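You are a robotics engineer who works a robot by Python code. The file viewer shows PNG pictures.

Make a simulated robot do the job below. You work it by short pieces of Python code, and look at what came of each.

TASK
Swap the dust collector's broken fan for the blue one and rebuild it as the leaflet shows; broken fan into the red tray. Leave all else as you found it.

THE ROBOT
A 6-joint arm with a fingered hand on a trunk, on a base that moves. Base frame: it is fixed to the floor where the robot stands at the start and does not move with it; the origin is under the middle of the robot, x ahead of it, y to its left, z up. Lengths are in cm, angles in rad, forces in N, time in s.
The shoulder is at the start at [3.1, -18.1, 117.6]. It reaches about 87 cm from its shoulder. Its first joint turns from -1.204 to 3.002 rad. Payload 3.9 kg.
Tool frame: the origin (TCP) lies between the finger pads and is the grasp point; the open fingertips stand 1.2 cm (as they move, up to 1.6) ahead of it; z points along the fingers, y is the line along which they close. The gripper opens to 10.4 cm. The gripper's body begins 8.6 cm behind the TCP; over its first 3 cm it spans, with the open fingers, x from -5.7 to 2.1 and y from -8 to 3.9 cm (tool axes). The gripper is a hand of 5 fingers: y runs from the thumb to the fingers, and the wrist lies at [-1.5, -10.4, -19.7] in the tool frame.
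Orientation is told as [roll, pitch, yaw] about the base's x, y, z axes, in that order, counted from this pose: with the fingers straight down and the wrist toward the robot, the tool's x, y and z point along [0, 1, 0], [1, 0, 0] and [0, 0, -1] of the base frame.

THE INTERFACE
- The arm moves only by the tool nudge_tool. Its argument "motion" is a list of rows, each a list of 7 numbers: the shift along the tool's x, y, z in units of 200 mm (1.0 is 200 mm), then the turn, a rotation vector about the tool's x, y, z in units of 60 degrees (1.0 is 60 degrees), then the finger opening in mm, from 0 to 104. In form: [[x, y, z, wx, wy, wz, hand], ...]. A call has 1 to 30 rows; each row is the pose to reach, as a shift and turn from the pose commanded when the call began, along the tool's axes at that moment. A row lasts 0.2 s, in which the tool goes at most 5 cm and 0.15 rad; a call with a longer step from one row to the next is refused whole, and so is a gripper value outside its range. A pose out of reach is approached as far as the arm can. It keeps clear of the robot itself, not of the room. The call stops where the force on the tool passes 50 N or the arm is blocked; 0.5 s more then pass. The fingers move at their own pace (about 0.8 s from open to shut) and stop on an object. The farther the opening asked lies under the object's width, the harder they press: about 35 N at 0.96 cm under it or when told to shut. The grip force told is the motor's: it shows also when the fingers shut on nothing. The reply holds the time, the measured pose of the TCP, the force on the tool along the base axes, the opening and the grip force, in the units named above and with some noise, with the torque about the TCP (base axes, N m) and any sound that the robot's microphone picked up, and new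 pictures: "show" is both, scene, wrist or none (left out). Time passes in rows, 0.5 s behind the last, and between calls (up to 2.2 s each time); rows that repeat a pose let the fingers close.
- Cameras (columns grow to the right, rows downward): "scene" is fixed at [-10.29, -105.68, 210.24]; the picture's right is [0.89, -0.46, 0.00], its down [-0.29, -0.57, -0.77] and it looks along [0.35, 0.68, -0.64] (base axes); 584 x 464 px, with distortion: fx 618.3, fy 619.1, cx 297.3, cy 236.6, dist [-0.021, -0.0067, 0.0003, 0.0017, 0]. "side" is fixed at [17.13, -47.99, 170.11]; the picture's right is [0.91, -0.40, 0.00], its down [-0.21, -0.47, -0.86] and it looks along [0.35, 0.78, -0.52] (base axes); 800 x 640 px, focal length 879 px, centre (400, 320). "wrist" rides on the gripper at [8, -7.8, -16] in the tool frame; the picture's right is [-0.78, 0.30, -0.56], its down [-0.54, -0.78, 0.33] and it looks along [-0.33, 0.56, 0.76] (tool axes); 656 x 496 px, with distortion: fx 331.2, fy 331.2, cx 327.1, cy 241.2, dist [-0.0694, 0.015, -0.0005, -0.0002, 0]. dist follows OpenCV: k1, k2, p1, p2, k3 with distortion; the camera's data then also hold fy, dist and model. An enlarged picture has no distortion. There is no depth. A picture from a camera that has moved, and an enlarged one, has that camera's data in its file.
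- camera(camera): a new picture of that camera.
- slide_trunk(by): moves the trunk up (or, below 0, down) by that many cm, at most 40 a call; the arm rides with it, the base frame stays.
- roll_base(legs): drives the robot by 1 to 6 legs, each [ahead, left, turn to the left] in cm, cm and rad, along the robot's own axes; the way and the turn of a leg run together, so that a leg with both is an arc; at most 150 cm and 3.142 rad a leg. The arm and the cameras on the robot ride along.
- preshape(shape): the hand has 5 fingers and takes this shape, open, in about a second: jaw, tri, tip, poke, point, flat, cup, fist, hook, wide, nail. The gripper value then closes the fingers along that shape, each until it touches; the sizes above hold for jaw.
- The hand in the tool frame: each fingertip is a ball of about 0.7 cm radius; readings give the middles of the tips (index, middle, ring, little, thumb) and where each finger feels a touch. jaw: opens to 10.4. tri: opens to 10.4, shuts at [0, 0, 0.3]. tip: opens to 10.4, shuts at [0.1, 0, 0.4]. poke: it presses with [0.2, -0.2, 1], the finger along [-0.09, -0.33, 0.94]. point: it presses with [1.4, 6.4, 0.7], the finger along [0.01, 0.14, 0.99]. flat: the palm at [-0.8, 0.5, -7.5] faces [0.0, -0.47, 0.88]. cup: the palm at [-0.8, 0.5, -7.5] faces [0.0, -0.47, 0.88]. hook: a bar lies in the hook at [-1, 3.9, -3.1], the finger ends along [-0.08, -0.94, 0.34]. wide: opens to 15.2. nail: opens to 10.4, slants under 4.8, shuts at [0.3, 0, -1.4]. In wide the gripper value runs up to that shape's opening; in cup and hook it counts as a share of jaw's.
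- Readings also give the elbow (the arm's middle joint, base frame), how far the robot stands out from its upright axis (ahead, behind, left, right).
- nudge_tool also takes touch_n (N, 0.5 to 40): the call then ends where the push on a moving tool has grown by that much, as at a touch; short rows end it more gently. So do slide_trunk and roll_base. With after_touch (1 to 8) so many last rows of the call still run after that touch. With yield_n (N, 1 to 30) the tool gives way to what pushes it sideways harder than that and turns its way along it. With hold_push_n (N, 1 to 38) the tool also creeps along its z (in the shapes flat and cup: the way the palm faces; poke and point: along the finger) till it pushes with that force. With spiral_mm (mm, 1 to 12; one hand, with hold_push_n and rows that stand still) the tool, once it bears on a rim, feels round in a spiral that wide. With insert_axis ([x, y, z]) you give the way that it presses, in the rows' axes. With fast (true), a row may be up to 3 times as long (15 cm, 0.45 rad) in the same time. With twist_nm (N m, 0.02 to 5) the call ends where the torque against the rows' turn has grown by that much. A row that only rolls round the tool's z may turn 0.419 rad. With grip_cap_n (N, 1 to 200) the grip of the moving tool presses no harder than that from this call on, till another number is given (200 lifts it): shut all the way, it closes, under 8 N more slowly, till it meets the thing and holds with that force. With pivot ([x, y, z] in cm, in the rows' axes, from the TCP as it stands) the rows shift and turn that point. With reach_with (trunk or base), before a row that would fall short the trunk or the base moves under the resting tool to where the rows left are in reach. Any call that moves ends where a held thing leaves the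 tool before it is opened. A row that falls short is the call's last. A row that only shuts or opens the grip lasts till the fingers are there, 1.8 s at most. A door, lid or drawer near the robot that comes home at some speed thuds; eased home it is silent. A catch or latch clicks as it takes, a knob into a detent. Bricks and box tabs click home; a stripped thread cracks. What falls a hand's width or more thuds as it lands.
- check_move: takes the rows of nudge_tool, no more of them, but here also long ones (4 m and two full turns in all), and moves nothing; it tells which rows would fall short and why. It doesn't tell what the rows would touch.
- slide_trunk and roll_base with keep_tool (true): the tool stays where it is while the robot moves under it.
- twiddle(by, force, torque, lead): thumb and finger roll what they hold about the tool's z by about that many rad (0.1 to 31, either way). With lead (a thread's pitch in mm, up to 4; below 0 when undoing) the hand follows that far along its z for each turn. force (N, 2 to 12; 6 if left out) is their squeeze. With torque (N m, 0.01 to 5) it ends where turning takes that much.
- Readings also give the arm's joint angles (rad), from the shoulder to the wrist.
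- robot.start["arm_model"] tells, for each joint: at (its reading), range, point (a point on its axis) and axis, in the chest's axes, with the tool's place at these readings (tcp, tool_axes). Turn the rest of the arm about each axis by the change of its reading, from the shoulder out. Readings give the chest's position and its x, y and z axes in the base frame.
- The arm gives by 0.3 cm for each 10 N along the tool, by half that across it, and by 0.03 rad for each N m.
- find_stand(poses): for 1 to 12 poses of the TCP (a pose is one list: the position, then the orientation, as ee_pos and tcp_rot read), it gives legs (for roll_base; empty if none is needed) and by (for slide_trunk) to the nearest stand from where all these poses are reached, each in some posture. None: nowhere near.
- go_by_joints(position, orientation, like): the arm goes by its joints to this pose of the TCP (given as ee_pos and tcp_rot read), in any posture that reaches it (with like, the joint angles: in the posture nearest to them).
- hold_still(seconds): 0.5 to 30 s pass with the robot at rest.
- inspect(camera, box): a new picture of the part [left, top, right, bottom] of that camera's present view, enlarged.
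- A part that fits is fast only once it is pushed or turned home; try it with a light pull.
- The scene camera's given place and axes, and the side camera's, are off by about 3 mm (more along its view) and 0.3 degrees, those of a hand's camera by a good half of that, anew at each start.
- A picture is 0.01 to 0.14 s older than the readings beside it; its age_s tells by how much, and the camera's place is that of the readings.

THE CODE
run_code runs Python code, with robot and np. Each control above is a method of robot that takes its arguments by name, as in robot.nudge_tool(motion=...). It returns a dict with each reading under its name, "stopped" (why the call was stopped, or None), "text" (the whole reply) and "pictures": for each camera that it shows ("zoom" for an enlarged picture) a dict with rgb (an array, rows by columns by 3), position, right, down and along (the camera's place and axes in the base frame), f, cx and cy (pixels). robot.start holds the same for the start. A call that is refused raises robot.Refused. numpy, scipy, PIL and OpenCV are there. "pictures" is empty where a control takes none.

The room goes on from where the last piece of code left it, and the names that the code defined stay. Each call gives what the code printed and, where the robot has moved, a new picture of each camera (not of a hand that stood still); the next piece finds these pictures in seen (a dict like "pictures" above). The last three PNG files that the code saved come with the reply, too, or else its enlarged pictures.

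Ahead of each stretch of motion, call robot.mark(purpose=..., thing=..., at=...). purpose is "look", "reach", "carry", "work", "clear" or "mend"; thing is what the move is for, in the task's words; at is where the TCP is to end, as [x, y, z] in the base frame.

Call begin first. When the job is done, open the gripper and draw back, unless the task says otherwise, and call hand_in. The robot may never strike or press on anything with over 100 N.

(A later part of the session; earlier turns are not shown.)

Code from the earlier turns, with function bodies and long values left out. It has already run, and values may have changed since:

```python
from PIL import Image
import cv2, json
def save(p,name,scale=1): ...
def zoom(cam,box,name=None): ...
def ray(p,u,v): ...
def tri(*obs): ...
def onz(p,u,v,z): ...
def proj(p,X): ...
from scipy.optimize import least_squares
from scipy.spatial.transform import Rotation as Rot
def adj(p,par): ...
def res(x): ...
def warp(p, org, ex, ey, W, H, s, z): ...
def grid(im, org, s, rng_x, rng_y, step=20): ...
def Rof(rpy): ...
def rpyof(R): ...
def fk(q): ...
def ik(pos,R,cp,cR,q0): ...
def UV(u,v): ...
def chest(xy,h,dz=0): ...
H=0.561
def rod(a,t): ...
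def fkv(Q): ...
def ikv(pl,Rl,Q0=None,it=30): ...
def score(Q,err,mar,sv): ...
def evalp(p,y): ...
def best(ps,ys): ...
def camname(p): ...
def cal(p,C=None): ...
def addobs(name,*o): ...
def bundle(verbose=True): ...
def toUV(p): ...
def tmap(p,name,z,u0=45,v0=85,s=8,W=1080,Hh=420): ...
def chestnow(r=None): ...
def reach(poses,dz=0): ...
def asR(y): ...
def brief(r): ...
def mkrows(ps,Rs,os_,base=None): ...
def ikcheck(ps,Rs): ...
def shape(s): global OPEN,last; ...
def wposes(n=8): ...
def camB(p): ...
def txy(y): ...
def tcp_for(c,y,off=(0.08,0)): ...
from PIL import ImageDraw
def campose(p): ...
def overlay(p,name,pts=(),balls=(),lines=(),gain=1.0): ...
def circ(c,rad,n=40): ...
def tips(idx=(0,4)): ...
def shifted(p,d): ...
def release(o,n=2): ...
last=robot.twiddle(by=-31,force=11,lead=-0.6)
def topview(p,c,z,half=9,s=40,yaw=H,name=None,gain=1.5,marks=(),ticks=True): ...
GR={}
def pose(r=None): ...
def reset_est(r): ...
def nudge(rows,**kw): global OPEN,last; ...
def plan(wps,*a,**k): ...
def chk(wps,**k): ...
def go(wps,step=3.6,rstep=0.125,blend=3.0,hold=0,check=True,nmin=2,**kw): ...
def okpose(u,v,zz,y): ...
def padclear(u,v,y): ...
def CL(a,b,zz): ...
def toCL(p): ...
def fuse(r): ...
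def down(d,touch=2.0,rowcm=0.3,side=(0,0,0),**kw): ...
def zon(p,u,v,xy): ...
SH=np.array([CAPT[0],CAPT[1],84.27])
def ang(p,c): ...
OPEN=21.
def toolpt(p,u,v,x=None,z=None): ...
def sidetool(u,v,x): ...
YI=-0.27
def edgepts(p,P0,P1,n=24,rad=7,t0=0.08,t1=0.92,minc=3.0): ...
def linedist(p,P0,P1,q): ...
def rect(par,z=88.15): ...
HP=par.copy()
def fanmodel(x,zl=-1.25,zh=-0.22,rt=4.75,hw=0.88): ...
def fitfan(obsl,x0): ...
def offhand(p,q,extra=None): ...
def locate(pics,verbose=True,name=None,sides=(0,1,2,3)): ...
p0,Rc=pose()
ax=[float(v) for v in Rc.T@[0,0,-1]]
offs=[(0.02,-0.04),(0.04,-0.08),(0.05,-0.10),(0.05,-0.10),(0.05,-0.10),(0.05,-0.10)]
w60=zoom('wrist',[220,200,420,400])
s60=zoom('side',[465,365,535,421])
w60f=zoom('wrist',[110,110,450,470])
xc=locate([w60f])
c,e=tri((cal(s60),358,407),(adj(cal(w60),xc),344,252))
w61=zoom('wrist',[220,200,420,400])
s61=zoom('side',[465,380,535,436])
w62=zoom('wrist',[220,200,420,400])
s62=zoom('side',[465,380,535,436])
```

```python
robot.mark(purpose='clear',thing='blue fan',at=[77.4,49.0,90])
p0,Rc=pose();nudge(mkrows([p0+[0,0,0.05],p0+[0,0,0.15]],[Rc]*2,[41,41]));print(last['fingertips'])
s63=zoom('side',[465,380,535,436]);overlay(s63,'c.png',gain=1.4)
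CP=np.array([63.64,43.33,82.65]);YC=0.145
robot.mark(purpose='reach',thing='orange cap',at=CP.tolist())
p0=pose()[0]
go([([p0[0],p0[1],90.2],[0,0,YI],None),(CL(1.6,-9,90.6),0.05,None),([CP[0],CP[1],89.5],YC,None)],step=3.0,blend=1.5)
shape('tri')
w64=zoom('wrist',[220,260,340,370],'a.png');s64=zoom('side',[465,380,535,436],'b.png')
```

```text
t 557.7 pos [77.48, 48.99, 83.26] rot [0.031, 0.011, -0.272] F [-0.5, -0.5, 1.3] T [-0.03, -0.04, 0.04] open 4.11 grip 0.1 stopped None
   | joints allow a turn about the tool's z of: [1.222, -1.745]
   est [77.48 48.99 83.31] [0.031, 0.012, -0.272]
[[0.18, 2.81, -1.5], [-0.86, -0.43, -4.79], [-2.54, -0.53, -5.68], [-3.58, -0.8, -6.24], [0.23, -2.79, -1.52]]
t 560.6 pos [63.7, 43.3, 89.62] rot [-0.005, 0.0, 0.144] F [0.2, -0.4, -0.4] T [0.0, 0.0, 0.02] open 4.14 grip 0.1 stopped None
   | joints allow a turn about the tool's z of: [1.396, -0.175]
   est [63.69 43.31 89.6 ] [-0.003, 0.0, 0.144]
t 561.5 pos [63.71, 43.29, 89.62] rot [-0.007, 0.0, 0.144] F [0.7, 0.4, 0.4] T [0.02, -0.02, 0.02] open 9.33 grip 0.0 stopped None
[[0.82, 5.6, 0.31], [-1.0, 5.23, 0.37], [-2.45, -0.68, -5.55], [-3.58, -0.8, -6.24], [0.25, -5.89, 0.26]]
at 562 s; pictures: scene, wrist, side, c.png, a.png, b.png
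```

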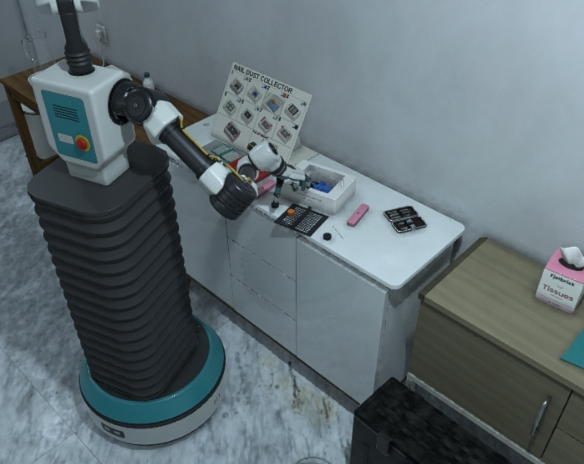

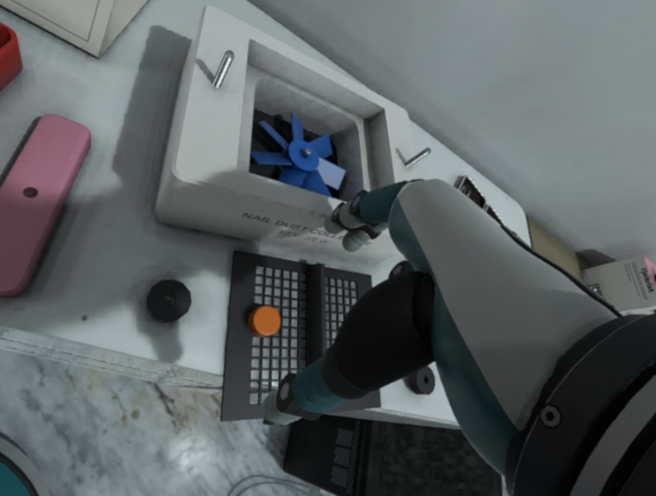

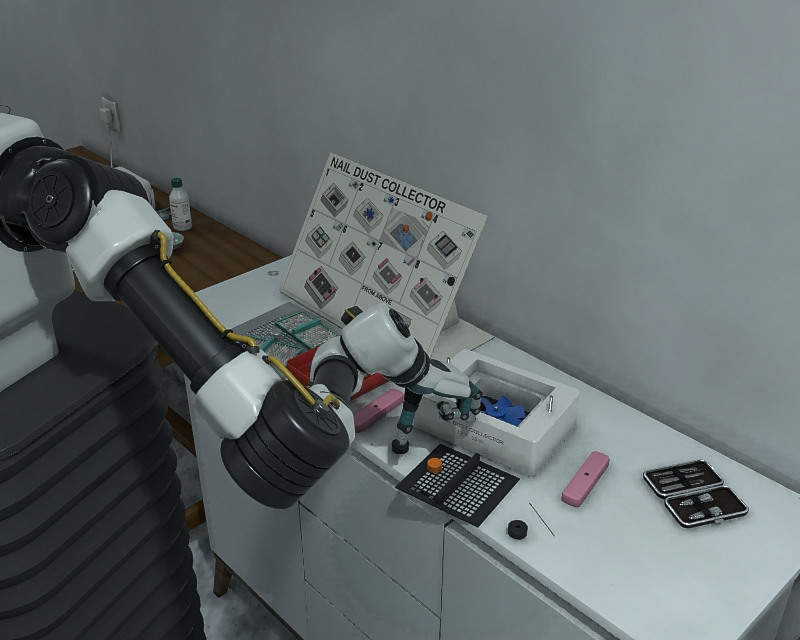

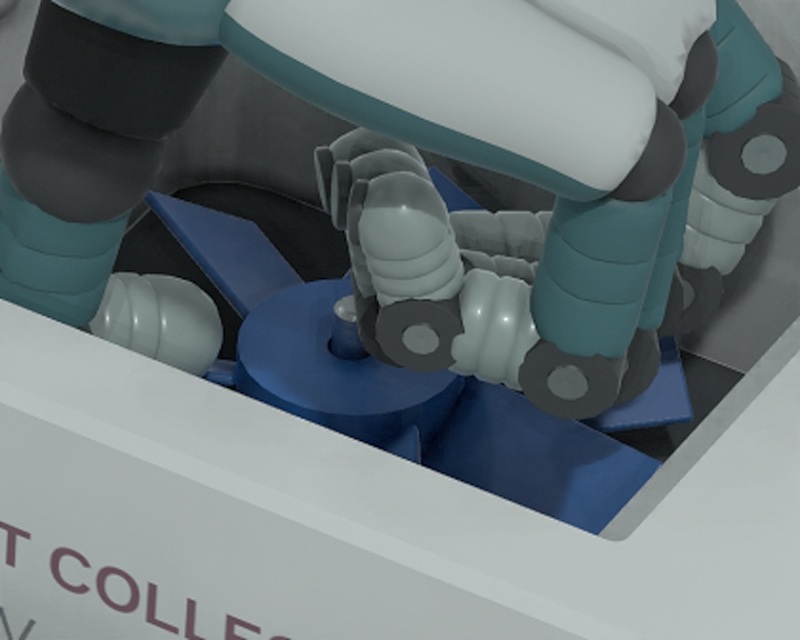

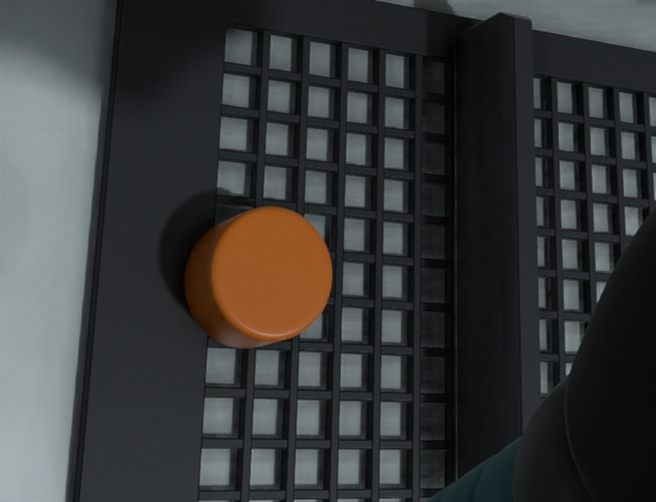

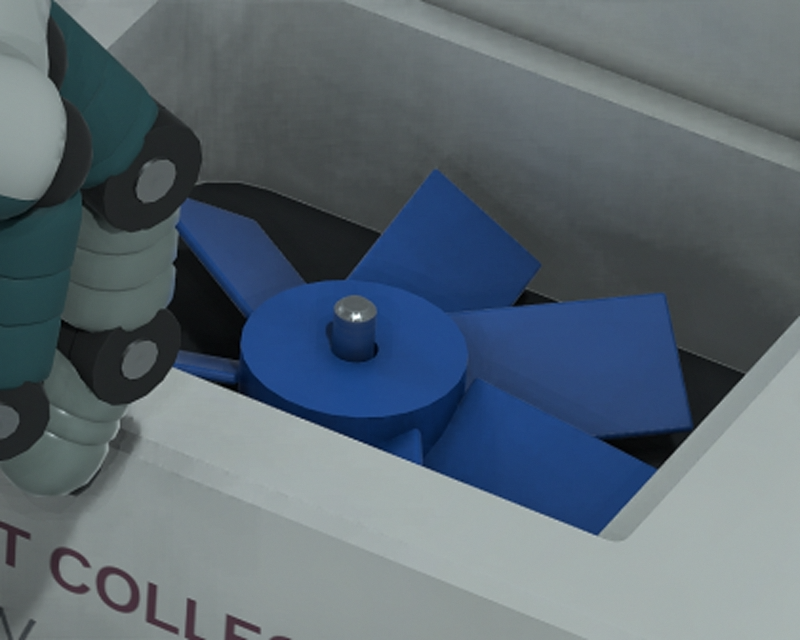

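```python
c=onz(cal(w64),272,272,82.7);print(c)
tg=tcp_for([c[0],c[1],82.72],YC,(0.0,-0.18))
go([([tg[0]-0.3,tg[1],88.5],YC,42),([tg[0],tg[1],86],YC,38),(tg,YC,36)],step=1.3,blend=0.7,hold=1)
w65=zoom('wrist',[250,240,390,360]);overlay(w65,'a.png',gain=1.3)
print(pose()[0]-tg)
d=tg-pose()[0];p0,Rc=pose();d[2]=np.clip(d[2],-0.1,0.1)
nudge(mkrows([p0+d]*3,[Rc]*3,[5]*3),grip_cap_n=16);print(last['fingertips'])
w66=zoom('wrist',[250,240,390,360]);overlay(w66,'b.png',gain=1.5);s66=zoom('side',[410,440,460,480],'c.png')
```

```text
[63.54 43.37 82.7 ]
t 563.7 pos [63.57, 43.34, 82.67] rot [-0.007, -0.002, 0.144] F [0.2, -0.1, -0.4] T [0.01, -0.01, 0.01] open 3.48 grip 0.1 stopped None
   | joints allow a turn about the tool's z of: [1.745, -2.618]
   est [63.61 43.35 82.68] [-0.004, -0.001, 0.144]
[-0.11 -0.04 -0.04]
t 564.7 pos [63.78, 43.19, 82.54] rot [-0.007, 0.0, 0.144] F [0.0, -0.2, -0.5] T [-0.02, 0.03, -0.01] open 1.41 grip 11.0 stopped None
   | mean force: [-0.15, 0.29, 0.63]
   | touch: [[0.71, 1.07, 0.36], [-0.66, 0.85, 0.34], -, -, [0.1, -1.01, 0.16]]
   | joints allow a turn about the tool's z of: [1.745, -2.618]
   est [63.76 43.26 82.6 ] [-0.005, -0.001, 0.144]
[[0.92, 1.32, 0.38], [-0.83, 1.36, 0.31], [-2.55, -0.72, -5.82], [-3.59, -0.81, -6.39], [-0.11, -1.52, 0.28]]
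at 565 s; pictures: scene, wrist, side, a.png, b.png, c.png
```

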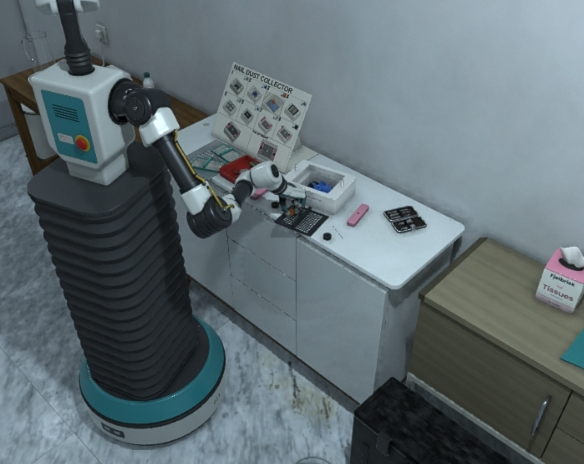

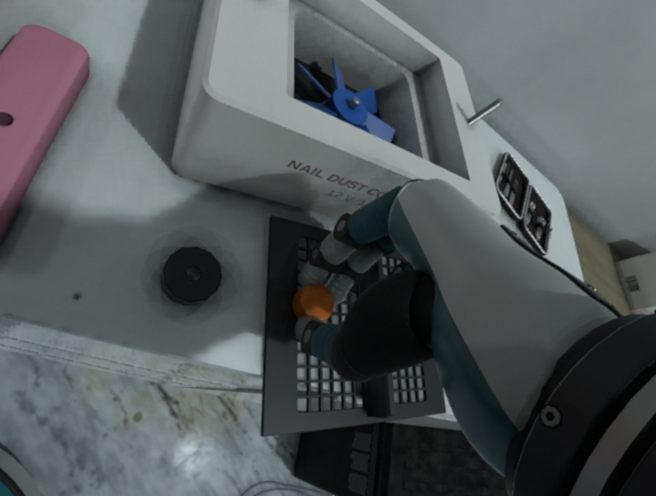

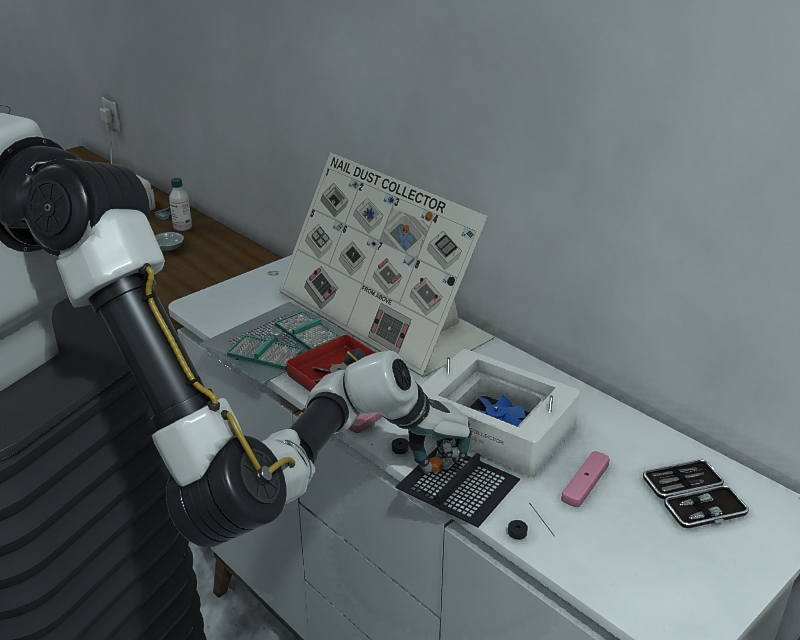

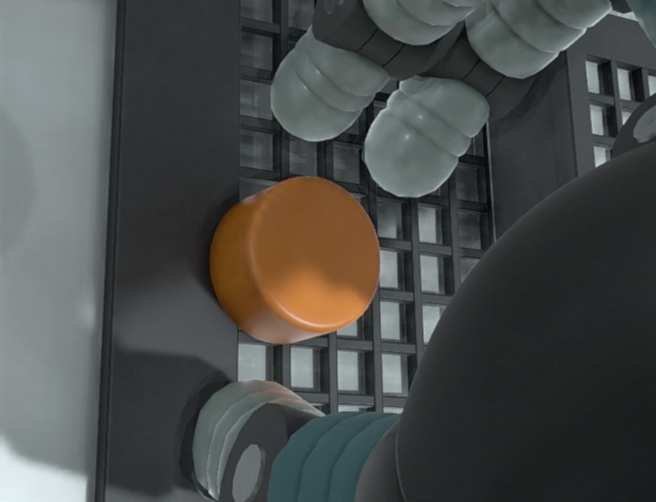

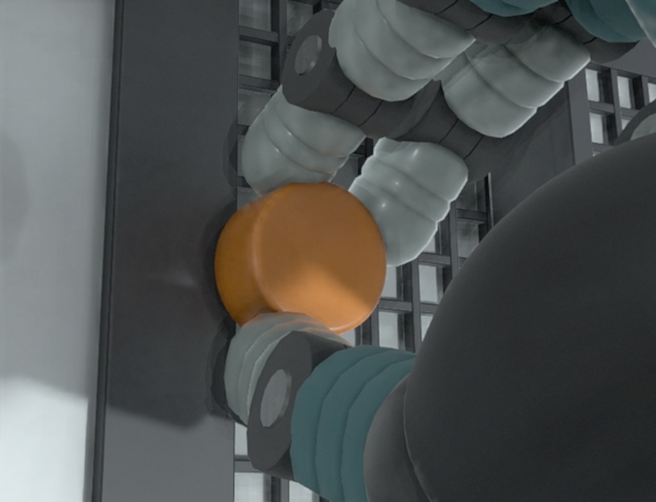

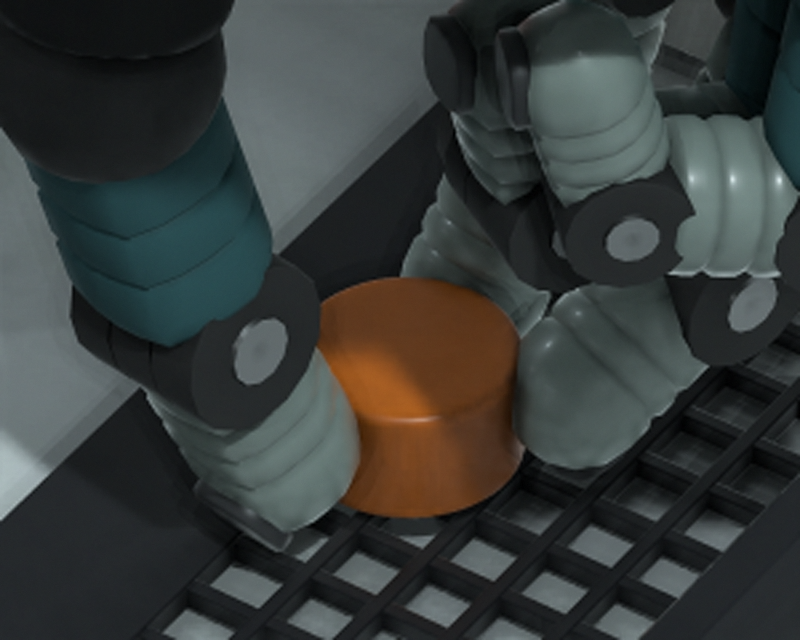

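```python
w=zoom('wrist',[250,240,390,360],'a1.png')
s=zoom('side',[380,330,640,560],'a2.png')
Image.fromarray(np.asarray(GR['cap'][2]['rgb']).astype(np.uint8)).save('a3.png')
print(pose()[0], rpyof(pose()[1]))
```

```text
[63.76 43.26 82.6 ] [-0.01 -0.    0.14]
at 565 s; pictures: a1.png, a2.png, a3.png
```

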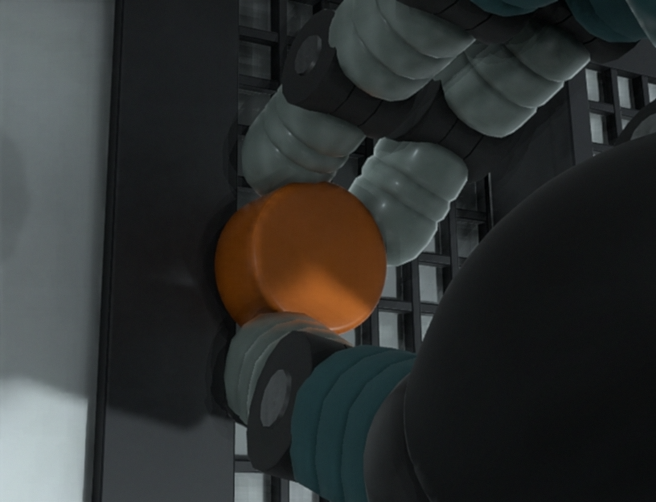

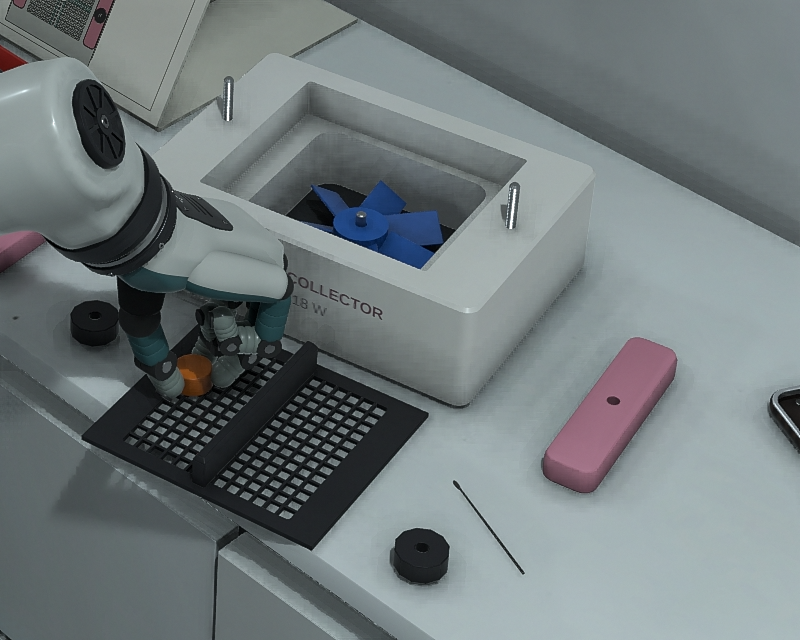

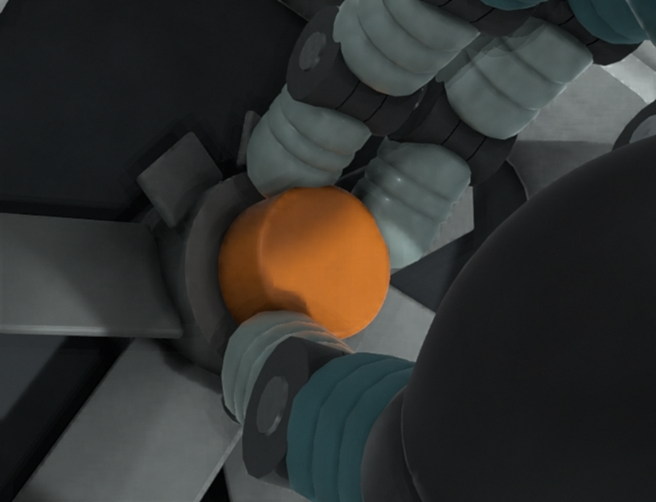

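```python
robot.mark(purpose='carry',thing='orange cap',at=[77.27,49.04,85.33])
p0,_=pose();print(toCL(p0))
g=np.array([77.27,49.04,86.8])
go([(p0+[0,0,3.0],0.144,None),(CL(1.8,-12.6,90.8),0.25,None),(CL(0,0,91),H,None),(g,H,None)],step=2.6,blend=2.5,hold=1)
w=zoom('wrist',[110,110,450,470]);xc=locate([w],name='a1.png')
w2=zoom('wrist',[250,240,390,360],'a2.png')
s=zoom('side',[465,380,535,436],'a3.png')
```

```text
[  2.25 -14.61  82.6 ]
t 567.9 pos [77.29, 49.12, 86.59] rot [0.006, -0.002, 0.566] F [0.0, 0.0, 0.0] T [0.02, 0.01, 0.03] open 1.25 grip 11.0 stopped None
   | touch: [[0.72, 0.92, 0.42], [-0.66, 0.84, 0.33], -, -, [0.11, -1.03, 0.21]]
   | joints allow a turn about the tool's z of: [2.269, -1.047]
   est [77.29 49.1  86.63] [0.004, -0.001, 0.564]
corr [ 0.2 -0.  -0.9] [0.06 0.01 0.01] [[40, 38, 14, 14]] med res 0.04
at 568 s; pictures: scene, wrist, side, a1.png, a2.png, a3.png
```

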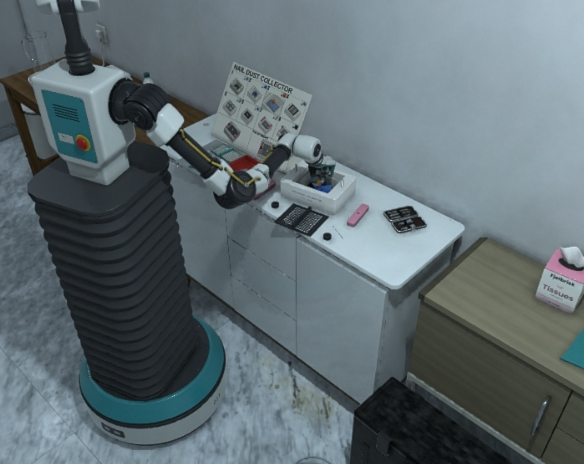

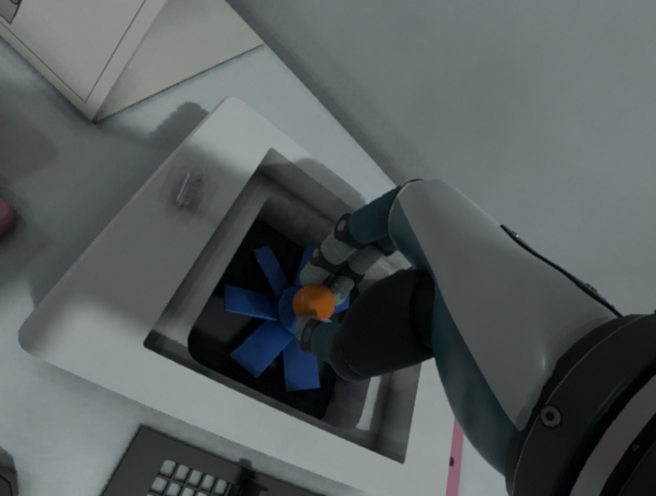

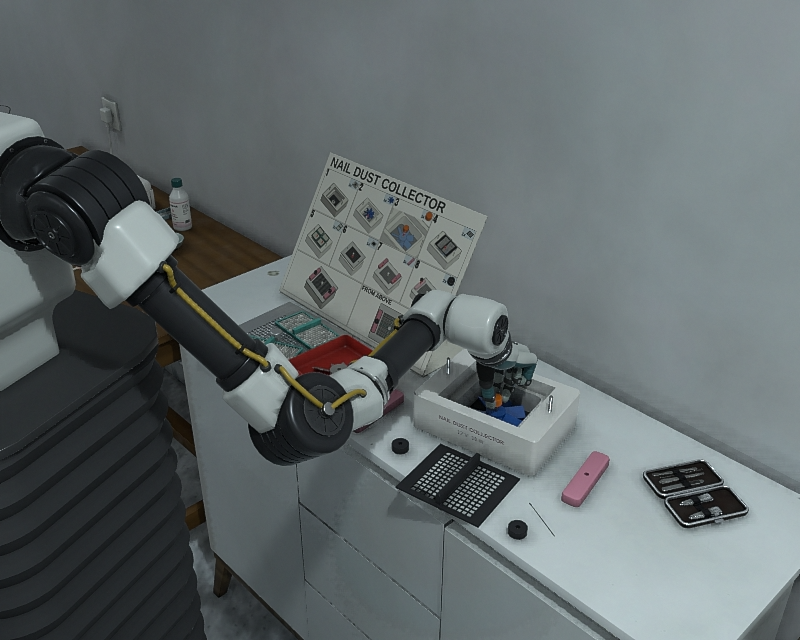

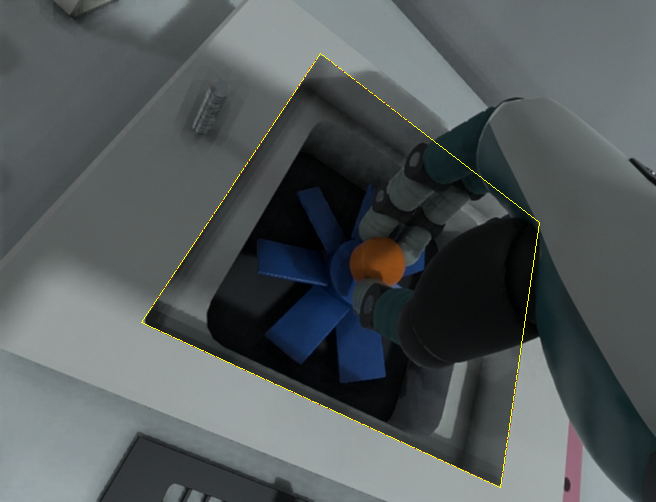

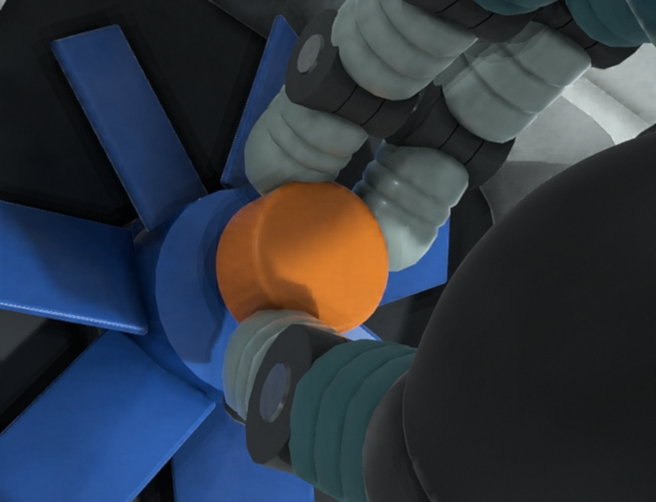

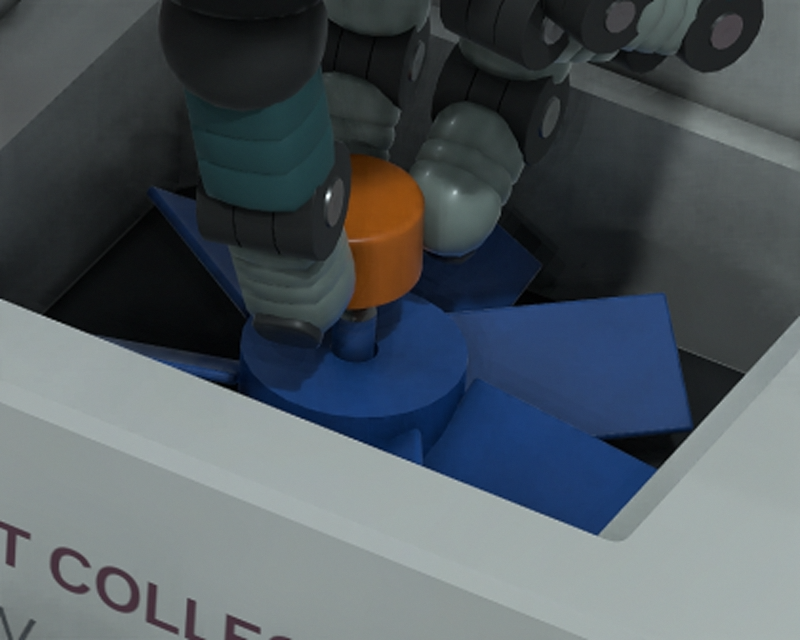

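```python
qw=adj(cal(w2),xc);qs=cal(s)
def circ(c,r,n=60): return [np.array(c)+r*np.array([np.cos(t),np.sin(t),0]) for t in np.linspace(0,2*np.pi,n)]
def draw(q,name,lines,gain=1.3,pts=()):
    a=np.asarray(q['rgb']).astype(float);a=255*(a/255)**(1/gain)
    im=Image.fromarray(a.astype(np.uint8));d=ImageDraw.Draw(im)
    for Ln in lines:
        for X_ in Ln:
            u,v=proj(q,X_);d.point((u,v),fill=(255,255,0))
    for X_ in pts:
        u,v=proj(q,X_);d.line([u-5,v,u+5,v],fill=(0,255,0));d.line([u,v-5,u,v+5],fill=(0,255,0))
    im.save(name)
ct,r_=tri((qw,323,257),(qs,360,198));print('cap top',ct,r_)
hub=onz(qs,355,354,84.27);print('hub',hub)
L=[circ(ct,1.1,120),circ(ct-[0,0,1.2],1.1,120),circ(hub,1.92,200)]
draw(qw,'a1.png',L,pts=[hub]);draw(qs,'a2.png',L,pts=[hub])
```

```text
cap top [77.26 49.23 86.84] [0.07, 0.07]
hub [77.32 49.07 84.27]
at 568 s; pictures: a1.png, a2.png
```

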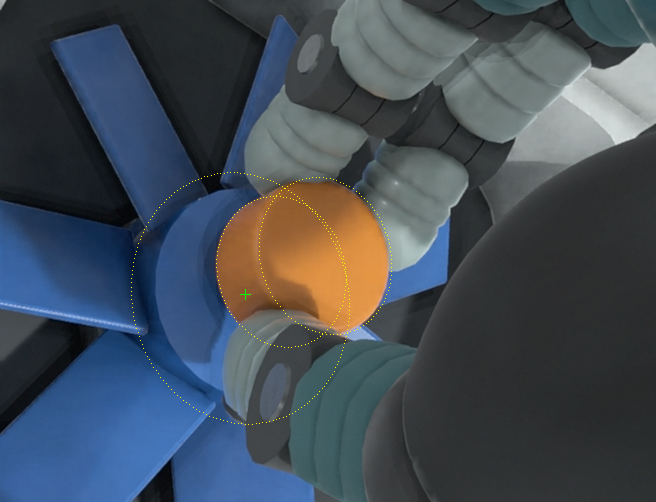

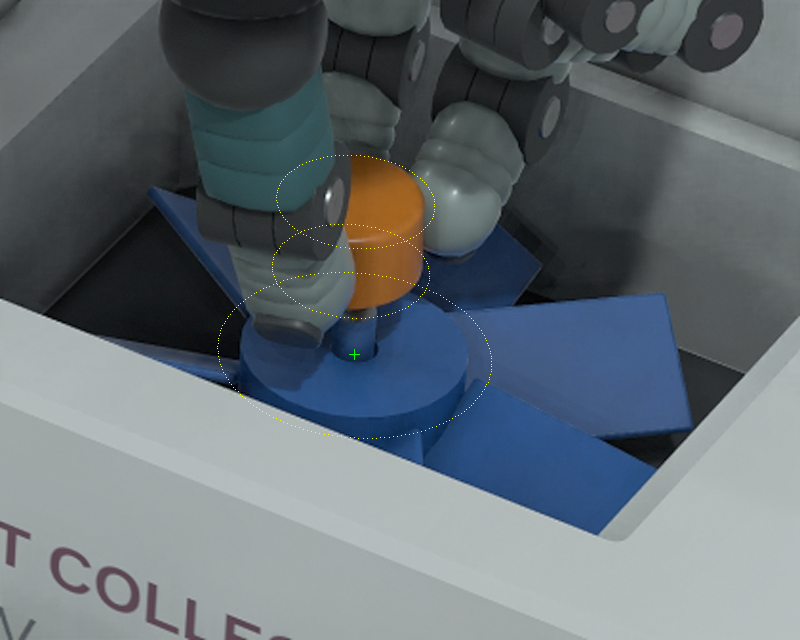

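```python
from scipy.spatial import ConvexHull
def sil_dist(q,c,r,h,pts):
    P=np.array([proj(q,X_) for X_ in circ(c,r,72)[:-1]+circ(np.array(c)-[0,0,h],r,72)[:-1]])
    Hh=ConvexHull(P);return (np.array(pts)@Hh.equations[:,:2].T+Hh.equations[:,2]).max(1)
def omask(q):
    a=np.asarray(q['rgb']).astype(float);m=((a[...,0]-a[...,2])>0.45*a[...,0])&(a[...,0]>40)
    n,l,st,_=cv2.connectedComponentsWithStats(m.astype(np.uint8));k=1+np.argmax(st[1:,4])
    cs,_=cv2.findContours((l==k).astype(np.uint8),cv2.RETR_EXTERNAL,cv2.CHAIN_APPROX_NONE);return cs[0][:,0,:].astype(float)
ew=omask(qw);es=omask(qs)
ew=ew[~((ew[:,1]>300)&(ew[:,0]<340))];es=es[es[:,0]>360]
f=lambda x:np.r_[sil_dist(qw,x[:3],x[3],x[4],ew)+0.5,sil_dist(qs,x[:3],x[3],x[4],es)+0.5]
S=least_squares(f,np.r_[ct,1.0,1.2],loss='soft_l1');print(S.x.round(3),np.abs(S.fun).mean())
c_=S.x
L=[circ(c_[:3],c_[3],120),circ(c_[:3]-[0,0,c_[4]],c_[3],120),circ(hub,1.6,200)]
draw(qw,'a1.png',L,pts=[hub]);draw(qs,'a2.png',L,pts=[hub])
```

```text
[77.14 49.27 86.93  1.07  1.14] 0.6842276946118026
at 568 s; pictures: a1.png, a2.png
```

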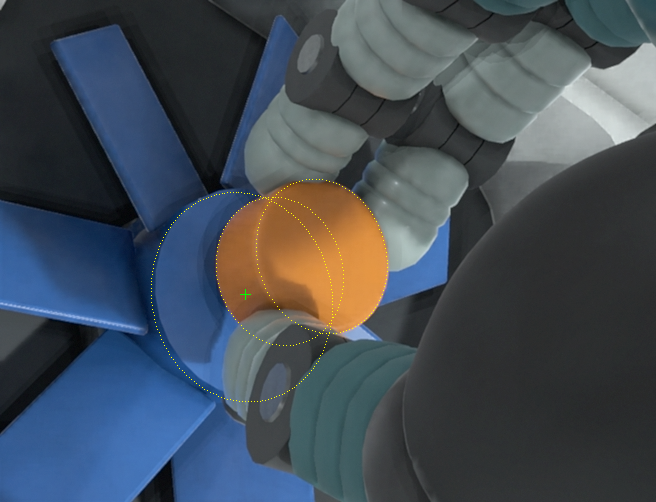

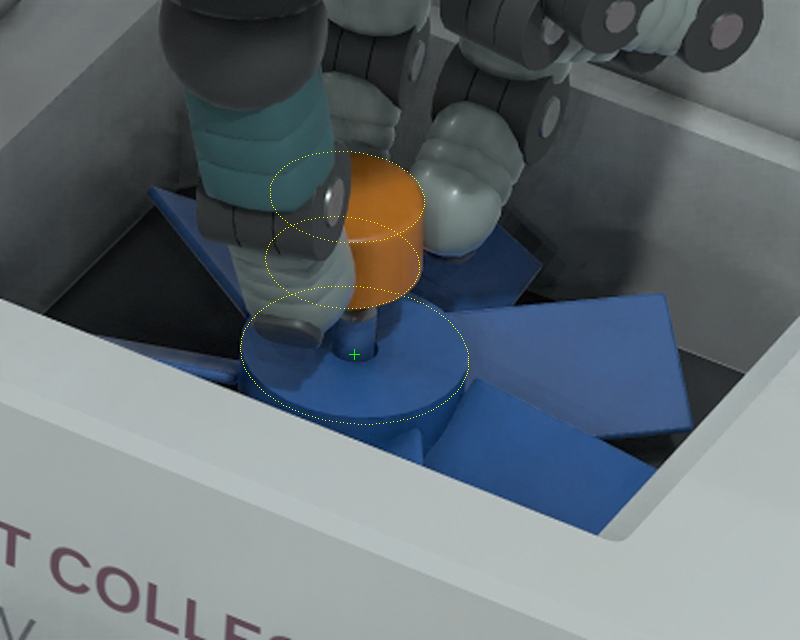

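```python
from scipy.ndimage import gaussian_filter,map_coordinates
def circedge(q,c,r,rad=9,n=120,keep=None,minG=1.0):
    a=gaussian_filter(np.asarray(q['rgb']).astype(float),(1.2,1.2,0));out=[]
    P=np.array([proj(q,X_) for X_ in circ(c,r,n+1)])
    for i in range(n):
        t=P[i+1]-P[i-1 if i else n-1];t/=np.linalg.norm(t);nn=np.array([t[1],-t[0]])
        if keep is not None and not keep(*P[i]): continue
        ss=np.arange(-rad,rad+.01,.25);xy=P[i]+ss[:,None]*nn
        v=np.array([map_coordinates(a[...,k],[xy[:,1],xy[:,0]],order=1) for k in range(3)])
        g_=np.linalg.norm(np.gradient(v,axis=1),axis=0)*4;k=np.argmax(g_)
        if 0<k<len(ss)-1 and g_[k]>minG: out.append(xy[k])
    return np.array(out)
hw=circedge(qw,hub,1.6,keep=lambda u,v:u<225 and v<385)
hs=circedge(qs,hub+[0,0,0.08],1.6,keep=lambda u,v:v>345 or u>425)
f=lambda x:np.r_[sil_dist(qw,x[:3],x[3],1e-3,hw),sil_dist(qs,x[:3],x[3],1e-3,hs)]
S=least_squares(f,np.r_[hub,1.6],loss='cauchy');print(S.x.round(3),np.median(np.abs(S.fun)),len(hw),len(hs))
h_=S.x;L=[circ(h_[:3],h_[3],200)]
draw(qw,'a1.png',L,pts=[h_[:3]]);draw(qs,'a2.png',L,pts=[h_[:3]])
print('offset cap->hub',h_[:3]-c_[:3], 'SH',SH)
```

```text
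[77.35 49.12 84.33  1.58] 0.44188016349446 46 69
offset cap->hub [ 0.21 -0.15 -2.6 ] SH [77.26 49.11 84.27]
at 568 s; pictures: a1.png, a2.png
```

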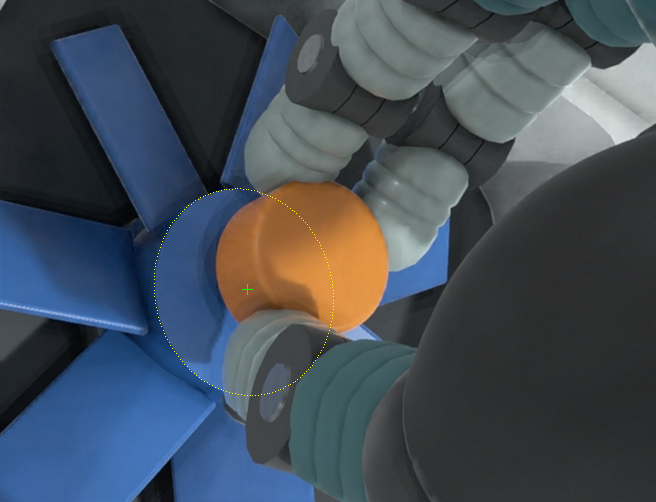

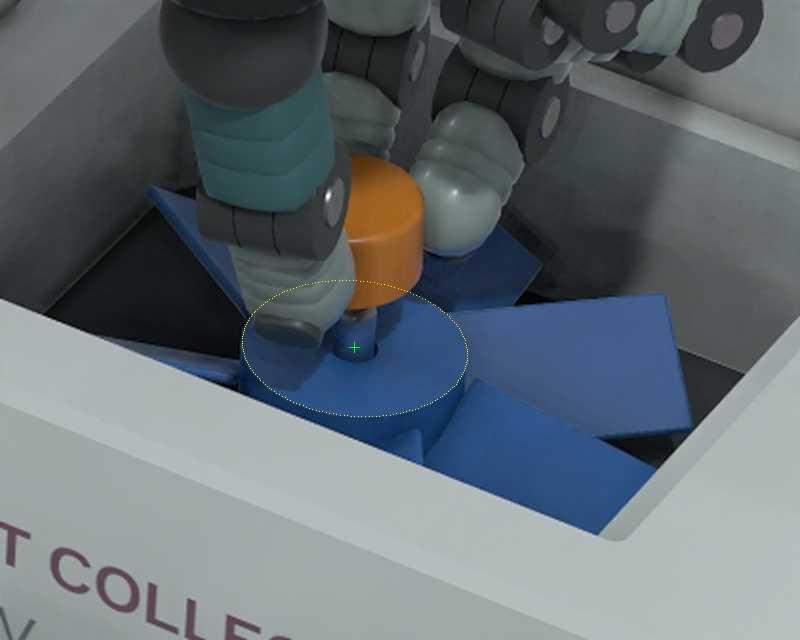

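```python
robot.mark(purpose='work',thing='orange cap',at=[77.48,48.97,85.25])
down(1.4,touch=2.0,rowcm=0.2,side=(0.19,-0.13,0))
print(last['text'][-300:])
w2=zoom('wrist',[250,240,390,360],'a2.png')
s=zoom('side',[465,380,535,436],'a3.png')
```

```text
t 569.8 pos [77.62, 49.11, 86.07] rot [0.006, -0.002, 0.566] F [-0.1, 0.8, -0.1] T [0.01, 0.0, -0.01] open 1.24 grip 13.8 stopped stopped in row 7: the force on the tool changed by as much as was asked; the commanded pose now lies on the row's line, as far along as the tool got
   | touch: [[0.74, 0.92, 0.39], [-0.77, 0.91, 0.24], -, -, [0.02, -1.03, 0.24]]
   | joints allow a turn about the tool's z of: [2.269, -1.047]
   | stopped in row 7: the force on the tool changed by as much as was asked; the commanded pose now lies on the row's line, as far along as the tool got
   est [77.57 49.07 86.07] [0.005, -0.002, 0.565]
[53.5, 30.4, 28.4, 55.5]
chest position: [7.32, 55.1, 131.9]
chest axes: [[0.7809, 0.6246, -0.0045], [-0.6246, 0.7809, 0.0038], [0.0058, -0.0001, 1.0]]
stopped in row 7: the force on the tool changed by as much as was asked; the commanded pose now lies on the row's line, as far along as the tool got
at 570 s; pictures: scene, wrist, side, a2.png, a3.png
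```

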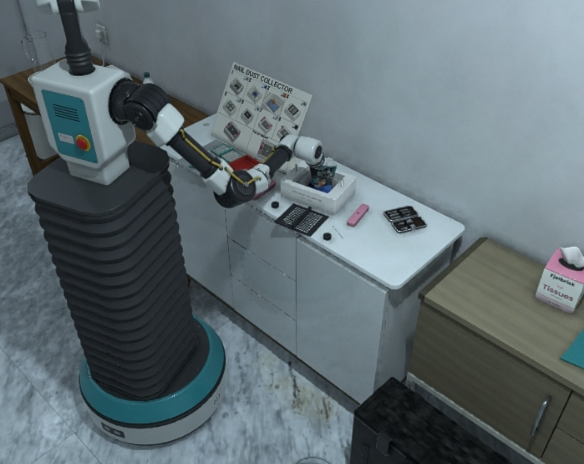

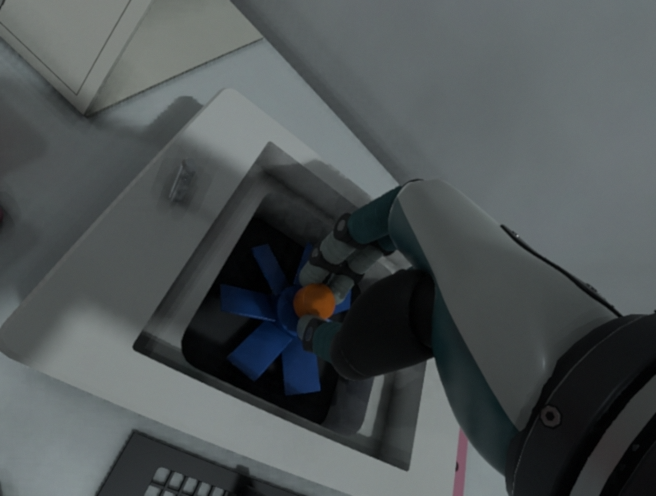

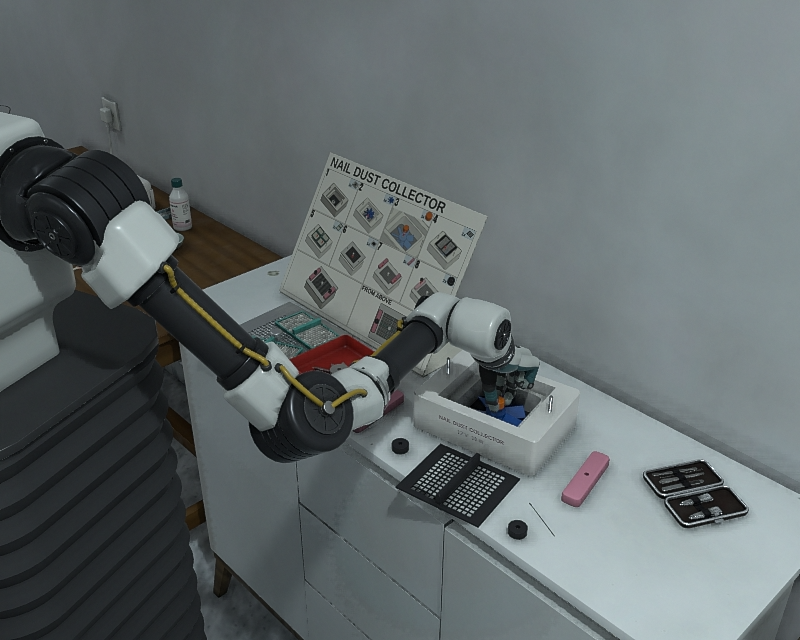

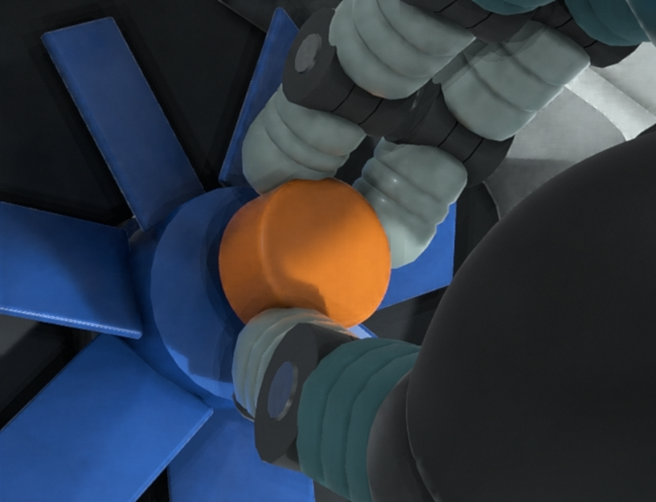

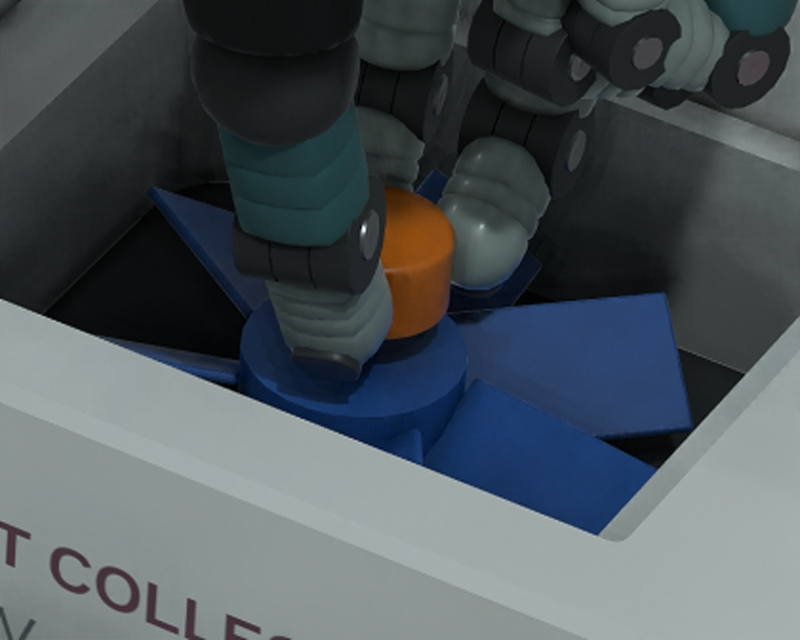

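```python
def capfit(nm=('a1.png','a2.png'),smin=395):
    global qw,qs,c_,h_
    w=zoom('wrist',[110,110,450,470]);xc=locate([w])
    w2=zoom('wrist',[250,240,390,360]);s=zoom('side',[465,380,535,436])
    qw=adj(cal(w2),xc);qs=cal(s)
    ew=omask(qw);es=omask(qs)
    ew=ew[~((ew[:,1]>300)&(ew[:,0]<350))];es=es[es[:,0]>smin]
    def sd(q,x,pts):
        r=1.1;h=1.2;e=0.1
        rings=[(0,r-e),(e*.3,r-e*.3),(e,r),(h-e,r),(h-e*.3,r-e*.3),(h,r-e)]
        ax=np.array([x[3],x[4],1.]);Rr=Rot.from_rotvec([-x[4],x[3],0]).as_matrix()
        P=np.array([proj(q,x[:3]+Rr@(X_-[0,0,dz])) for dz,rr in rings for X_ in circ([0,0,0],rr,49)[:-1]])
        Hh=ConvexHull(P);return (np.array(pts)@Hh.equations[:,:2].T+Hh.equations[:,2]).max(1)
    f=lambda x:np.r_[sd(qw,x,ew)+0.5,sd(qs,x,es)+0.5,x[3:]/0.02]
    p0=pose()[0]
    S=least_squares(f,np.r_[p0+[-0.1,0,0.2],0,0],loss='soft_l1');c_=S.x;print('cap',c_.round(3),np.abs(S.fun).mean().round(2))
    bot=c_[:3]-1.2*np.array([c_[3],c_[4],1])
    hw=circedge(qw,h_[:3],1.58,rad=6,keep=lambda u,v:u<225 and v<385)
    f=lambda x:np.r_[sil_dist(qw,x[:3],1.58,1e-3,hw),sil_dist(qs,x[:3],1.58,1e-3,hs)]
    S=least_squares(f,h_[:3],loss='cauchy');hh=S.x;print('hub',hh.round(3),'bottom',bot.round(3),'offset',(hh-bot).round(3))
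    L=[circ(c_[:3],1.1,120),circ(bot,1.1,120),circ(hh,1.58,200)]
    draw(qw,nm[0],L,pts=[hh]);draw(qs,nm[1],L,pts=[hh])
    return hh-bot
off=capfit()
```

```text
corr [-0.3  0.  -1. ] [0.01 0.1  0.12] [[40, 40, 15, 15]] med res 0.02
cap [77.61 49.21 86.34  0.05  0.01] 0.98
hub [77.35 49.13 84.33] bottom [77.55 49.19 85.14] offset [-0.2  -0.06 -0.81]
at 570 s; pictures: a1.png, a2.png
```

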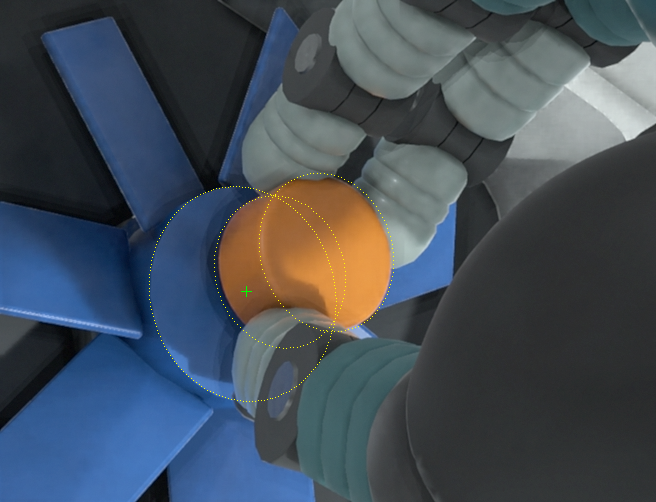

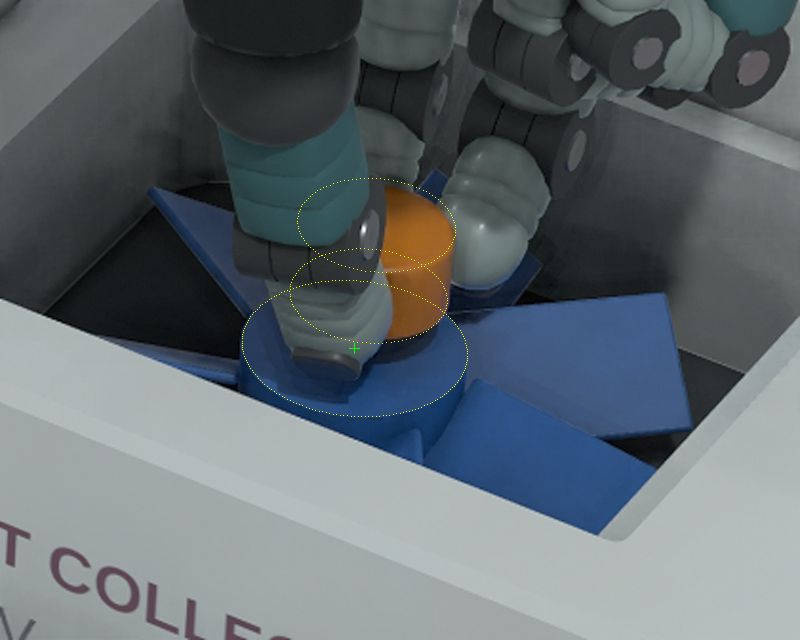

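```python
p0,Rc=pose();d=np.array([-0.21,-0.05,0])
rows=mkrows([p0+d*k for k in (0.25,0.5,0.75,1,1,1,1)],[Rc]*7,[OPEN]*7)
nudge(rows,hold_push_n=1.2,insert_axis=[float(v) for v in Rc.T@np.array([0,0,-1.])])
print(last['text'][-300:])
off=capfit(smin=385)
```

```text
t 571.4 pos [77.42, 48.99, 85.78] rot [0.006, -0.002, 0.566] F [0.0, -1.2, 0.0] T [-0.02, 0.01, 0.01] open 1.26 grip 10.9 stopped None
   | mean force: [0.13, -0.39, 0.02]
   | touch: [[0.79, 0.89, 0.35], [-0.59, 0.8, 0.28], -, -, [0.08, -0.98, 0.2]]
   | joints allow a turn about the tool's z of: [2.269, -1.047]
   est [77.42 48.99 85.78] [0.006, -0.002, 0.566]
allow a turn about the tool's z of: [2.269, -1.047]
trunk travel left (down, up): [-42.3, 3.4]
robot x, y, heading: [8.98, 57.17, 0.672]
stands out: [53.3, 30.4, 28.4, 55.4]
chest position: [7.3, 55.09, 131.91]
chest axes: [[0.7809, 0.6246, -0.0043], [-0.6246, 0.781, 0.0037], [0.0057, -0.0002, 1.0]]
corr [-0.7  0.2 -0.8] [ 0.07  0.03 -0.  ] [[40, 38, 14, 15]] med res 0.02
cap [77.29 49.18 86.1   0.02  0.05] 1.29
hub [77.35 49.12 84.33] bottom [77.26 49.12 84.9 ] offset [ 0.09  0.01 -0.57]
at 571 s; pictures: scene, wrist, side, a1.png, a2.png
```

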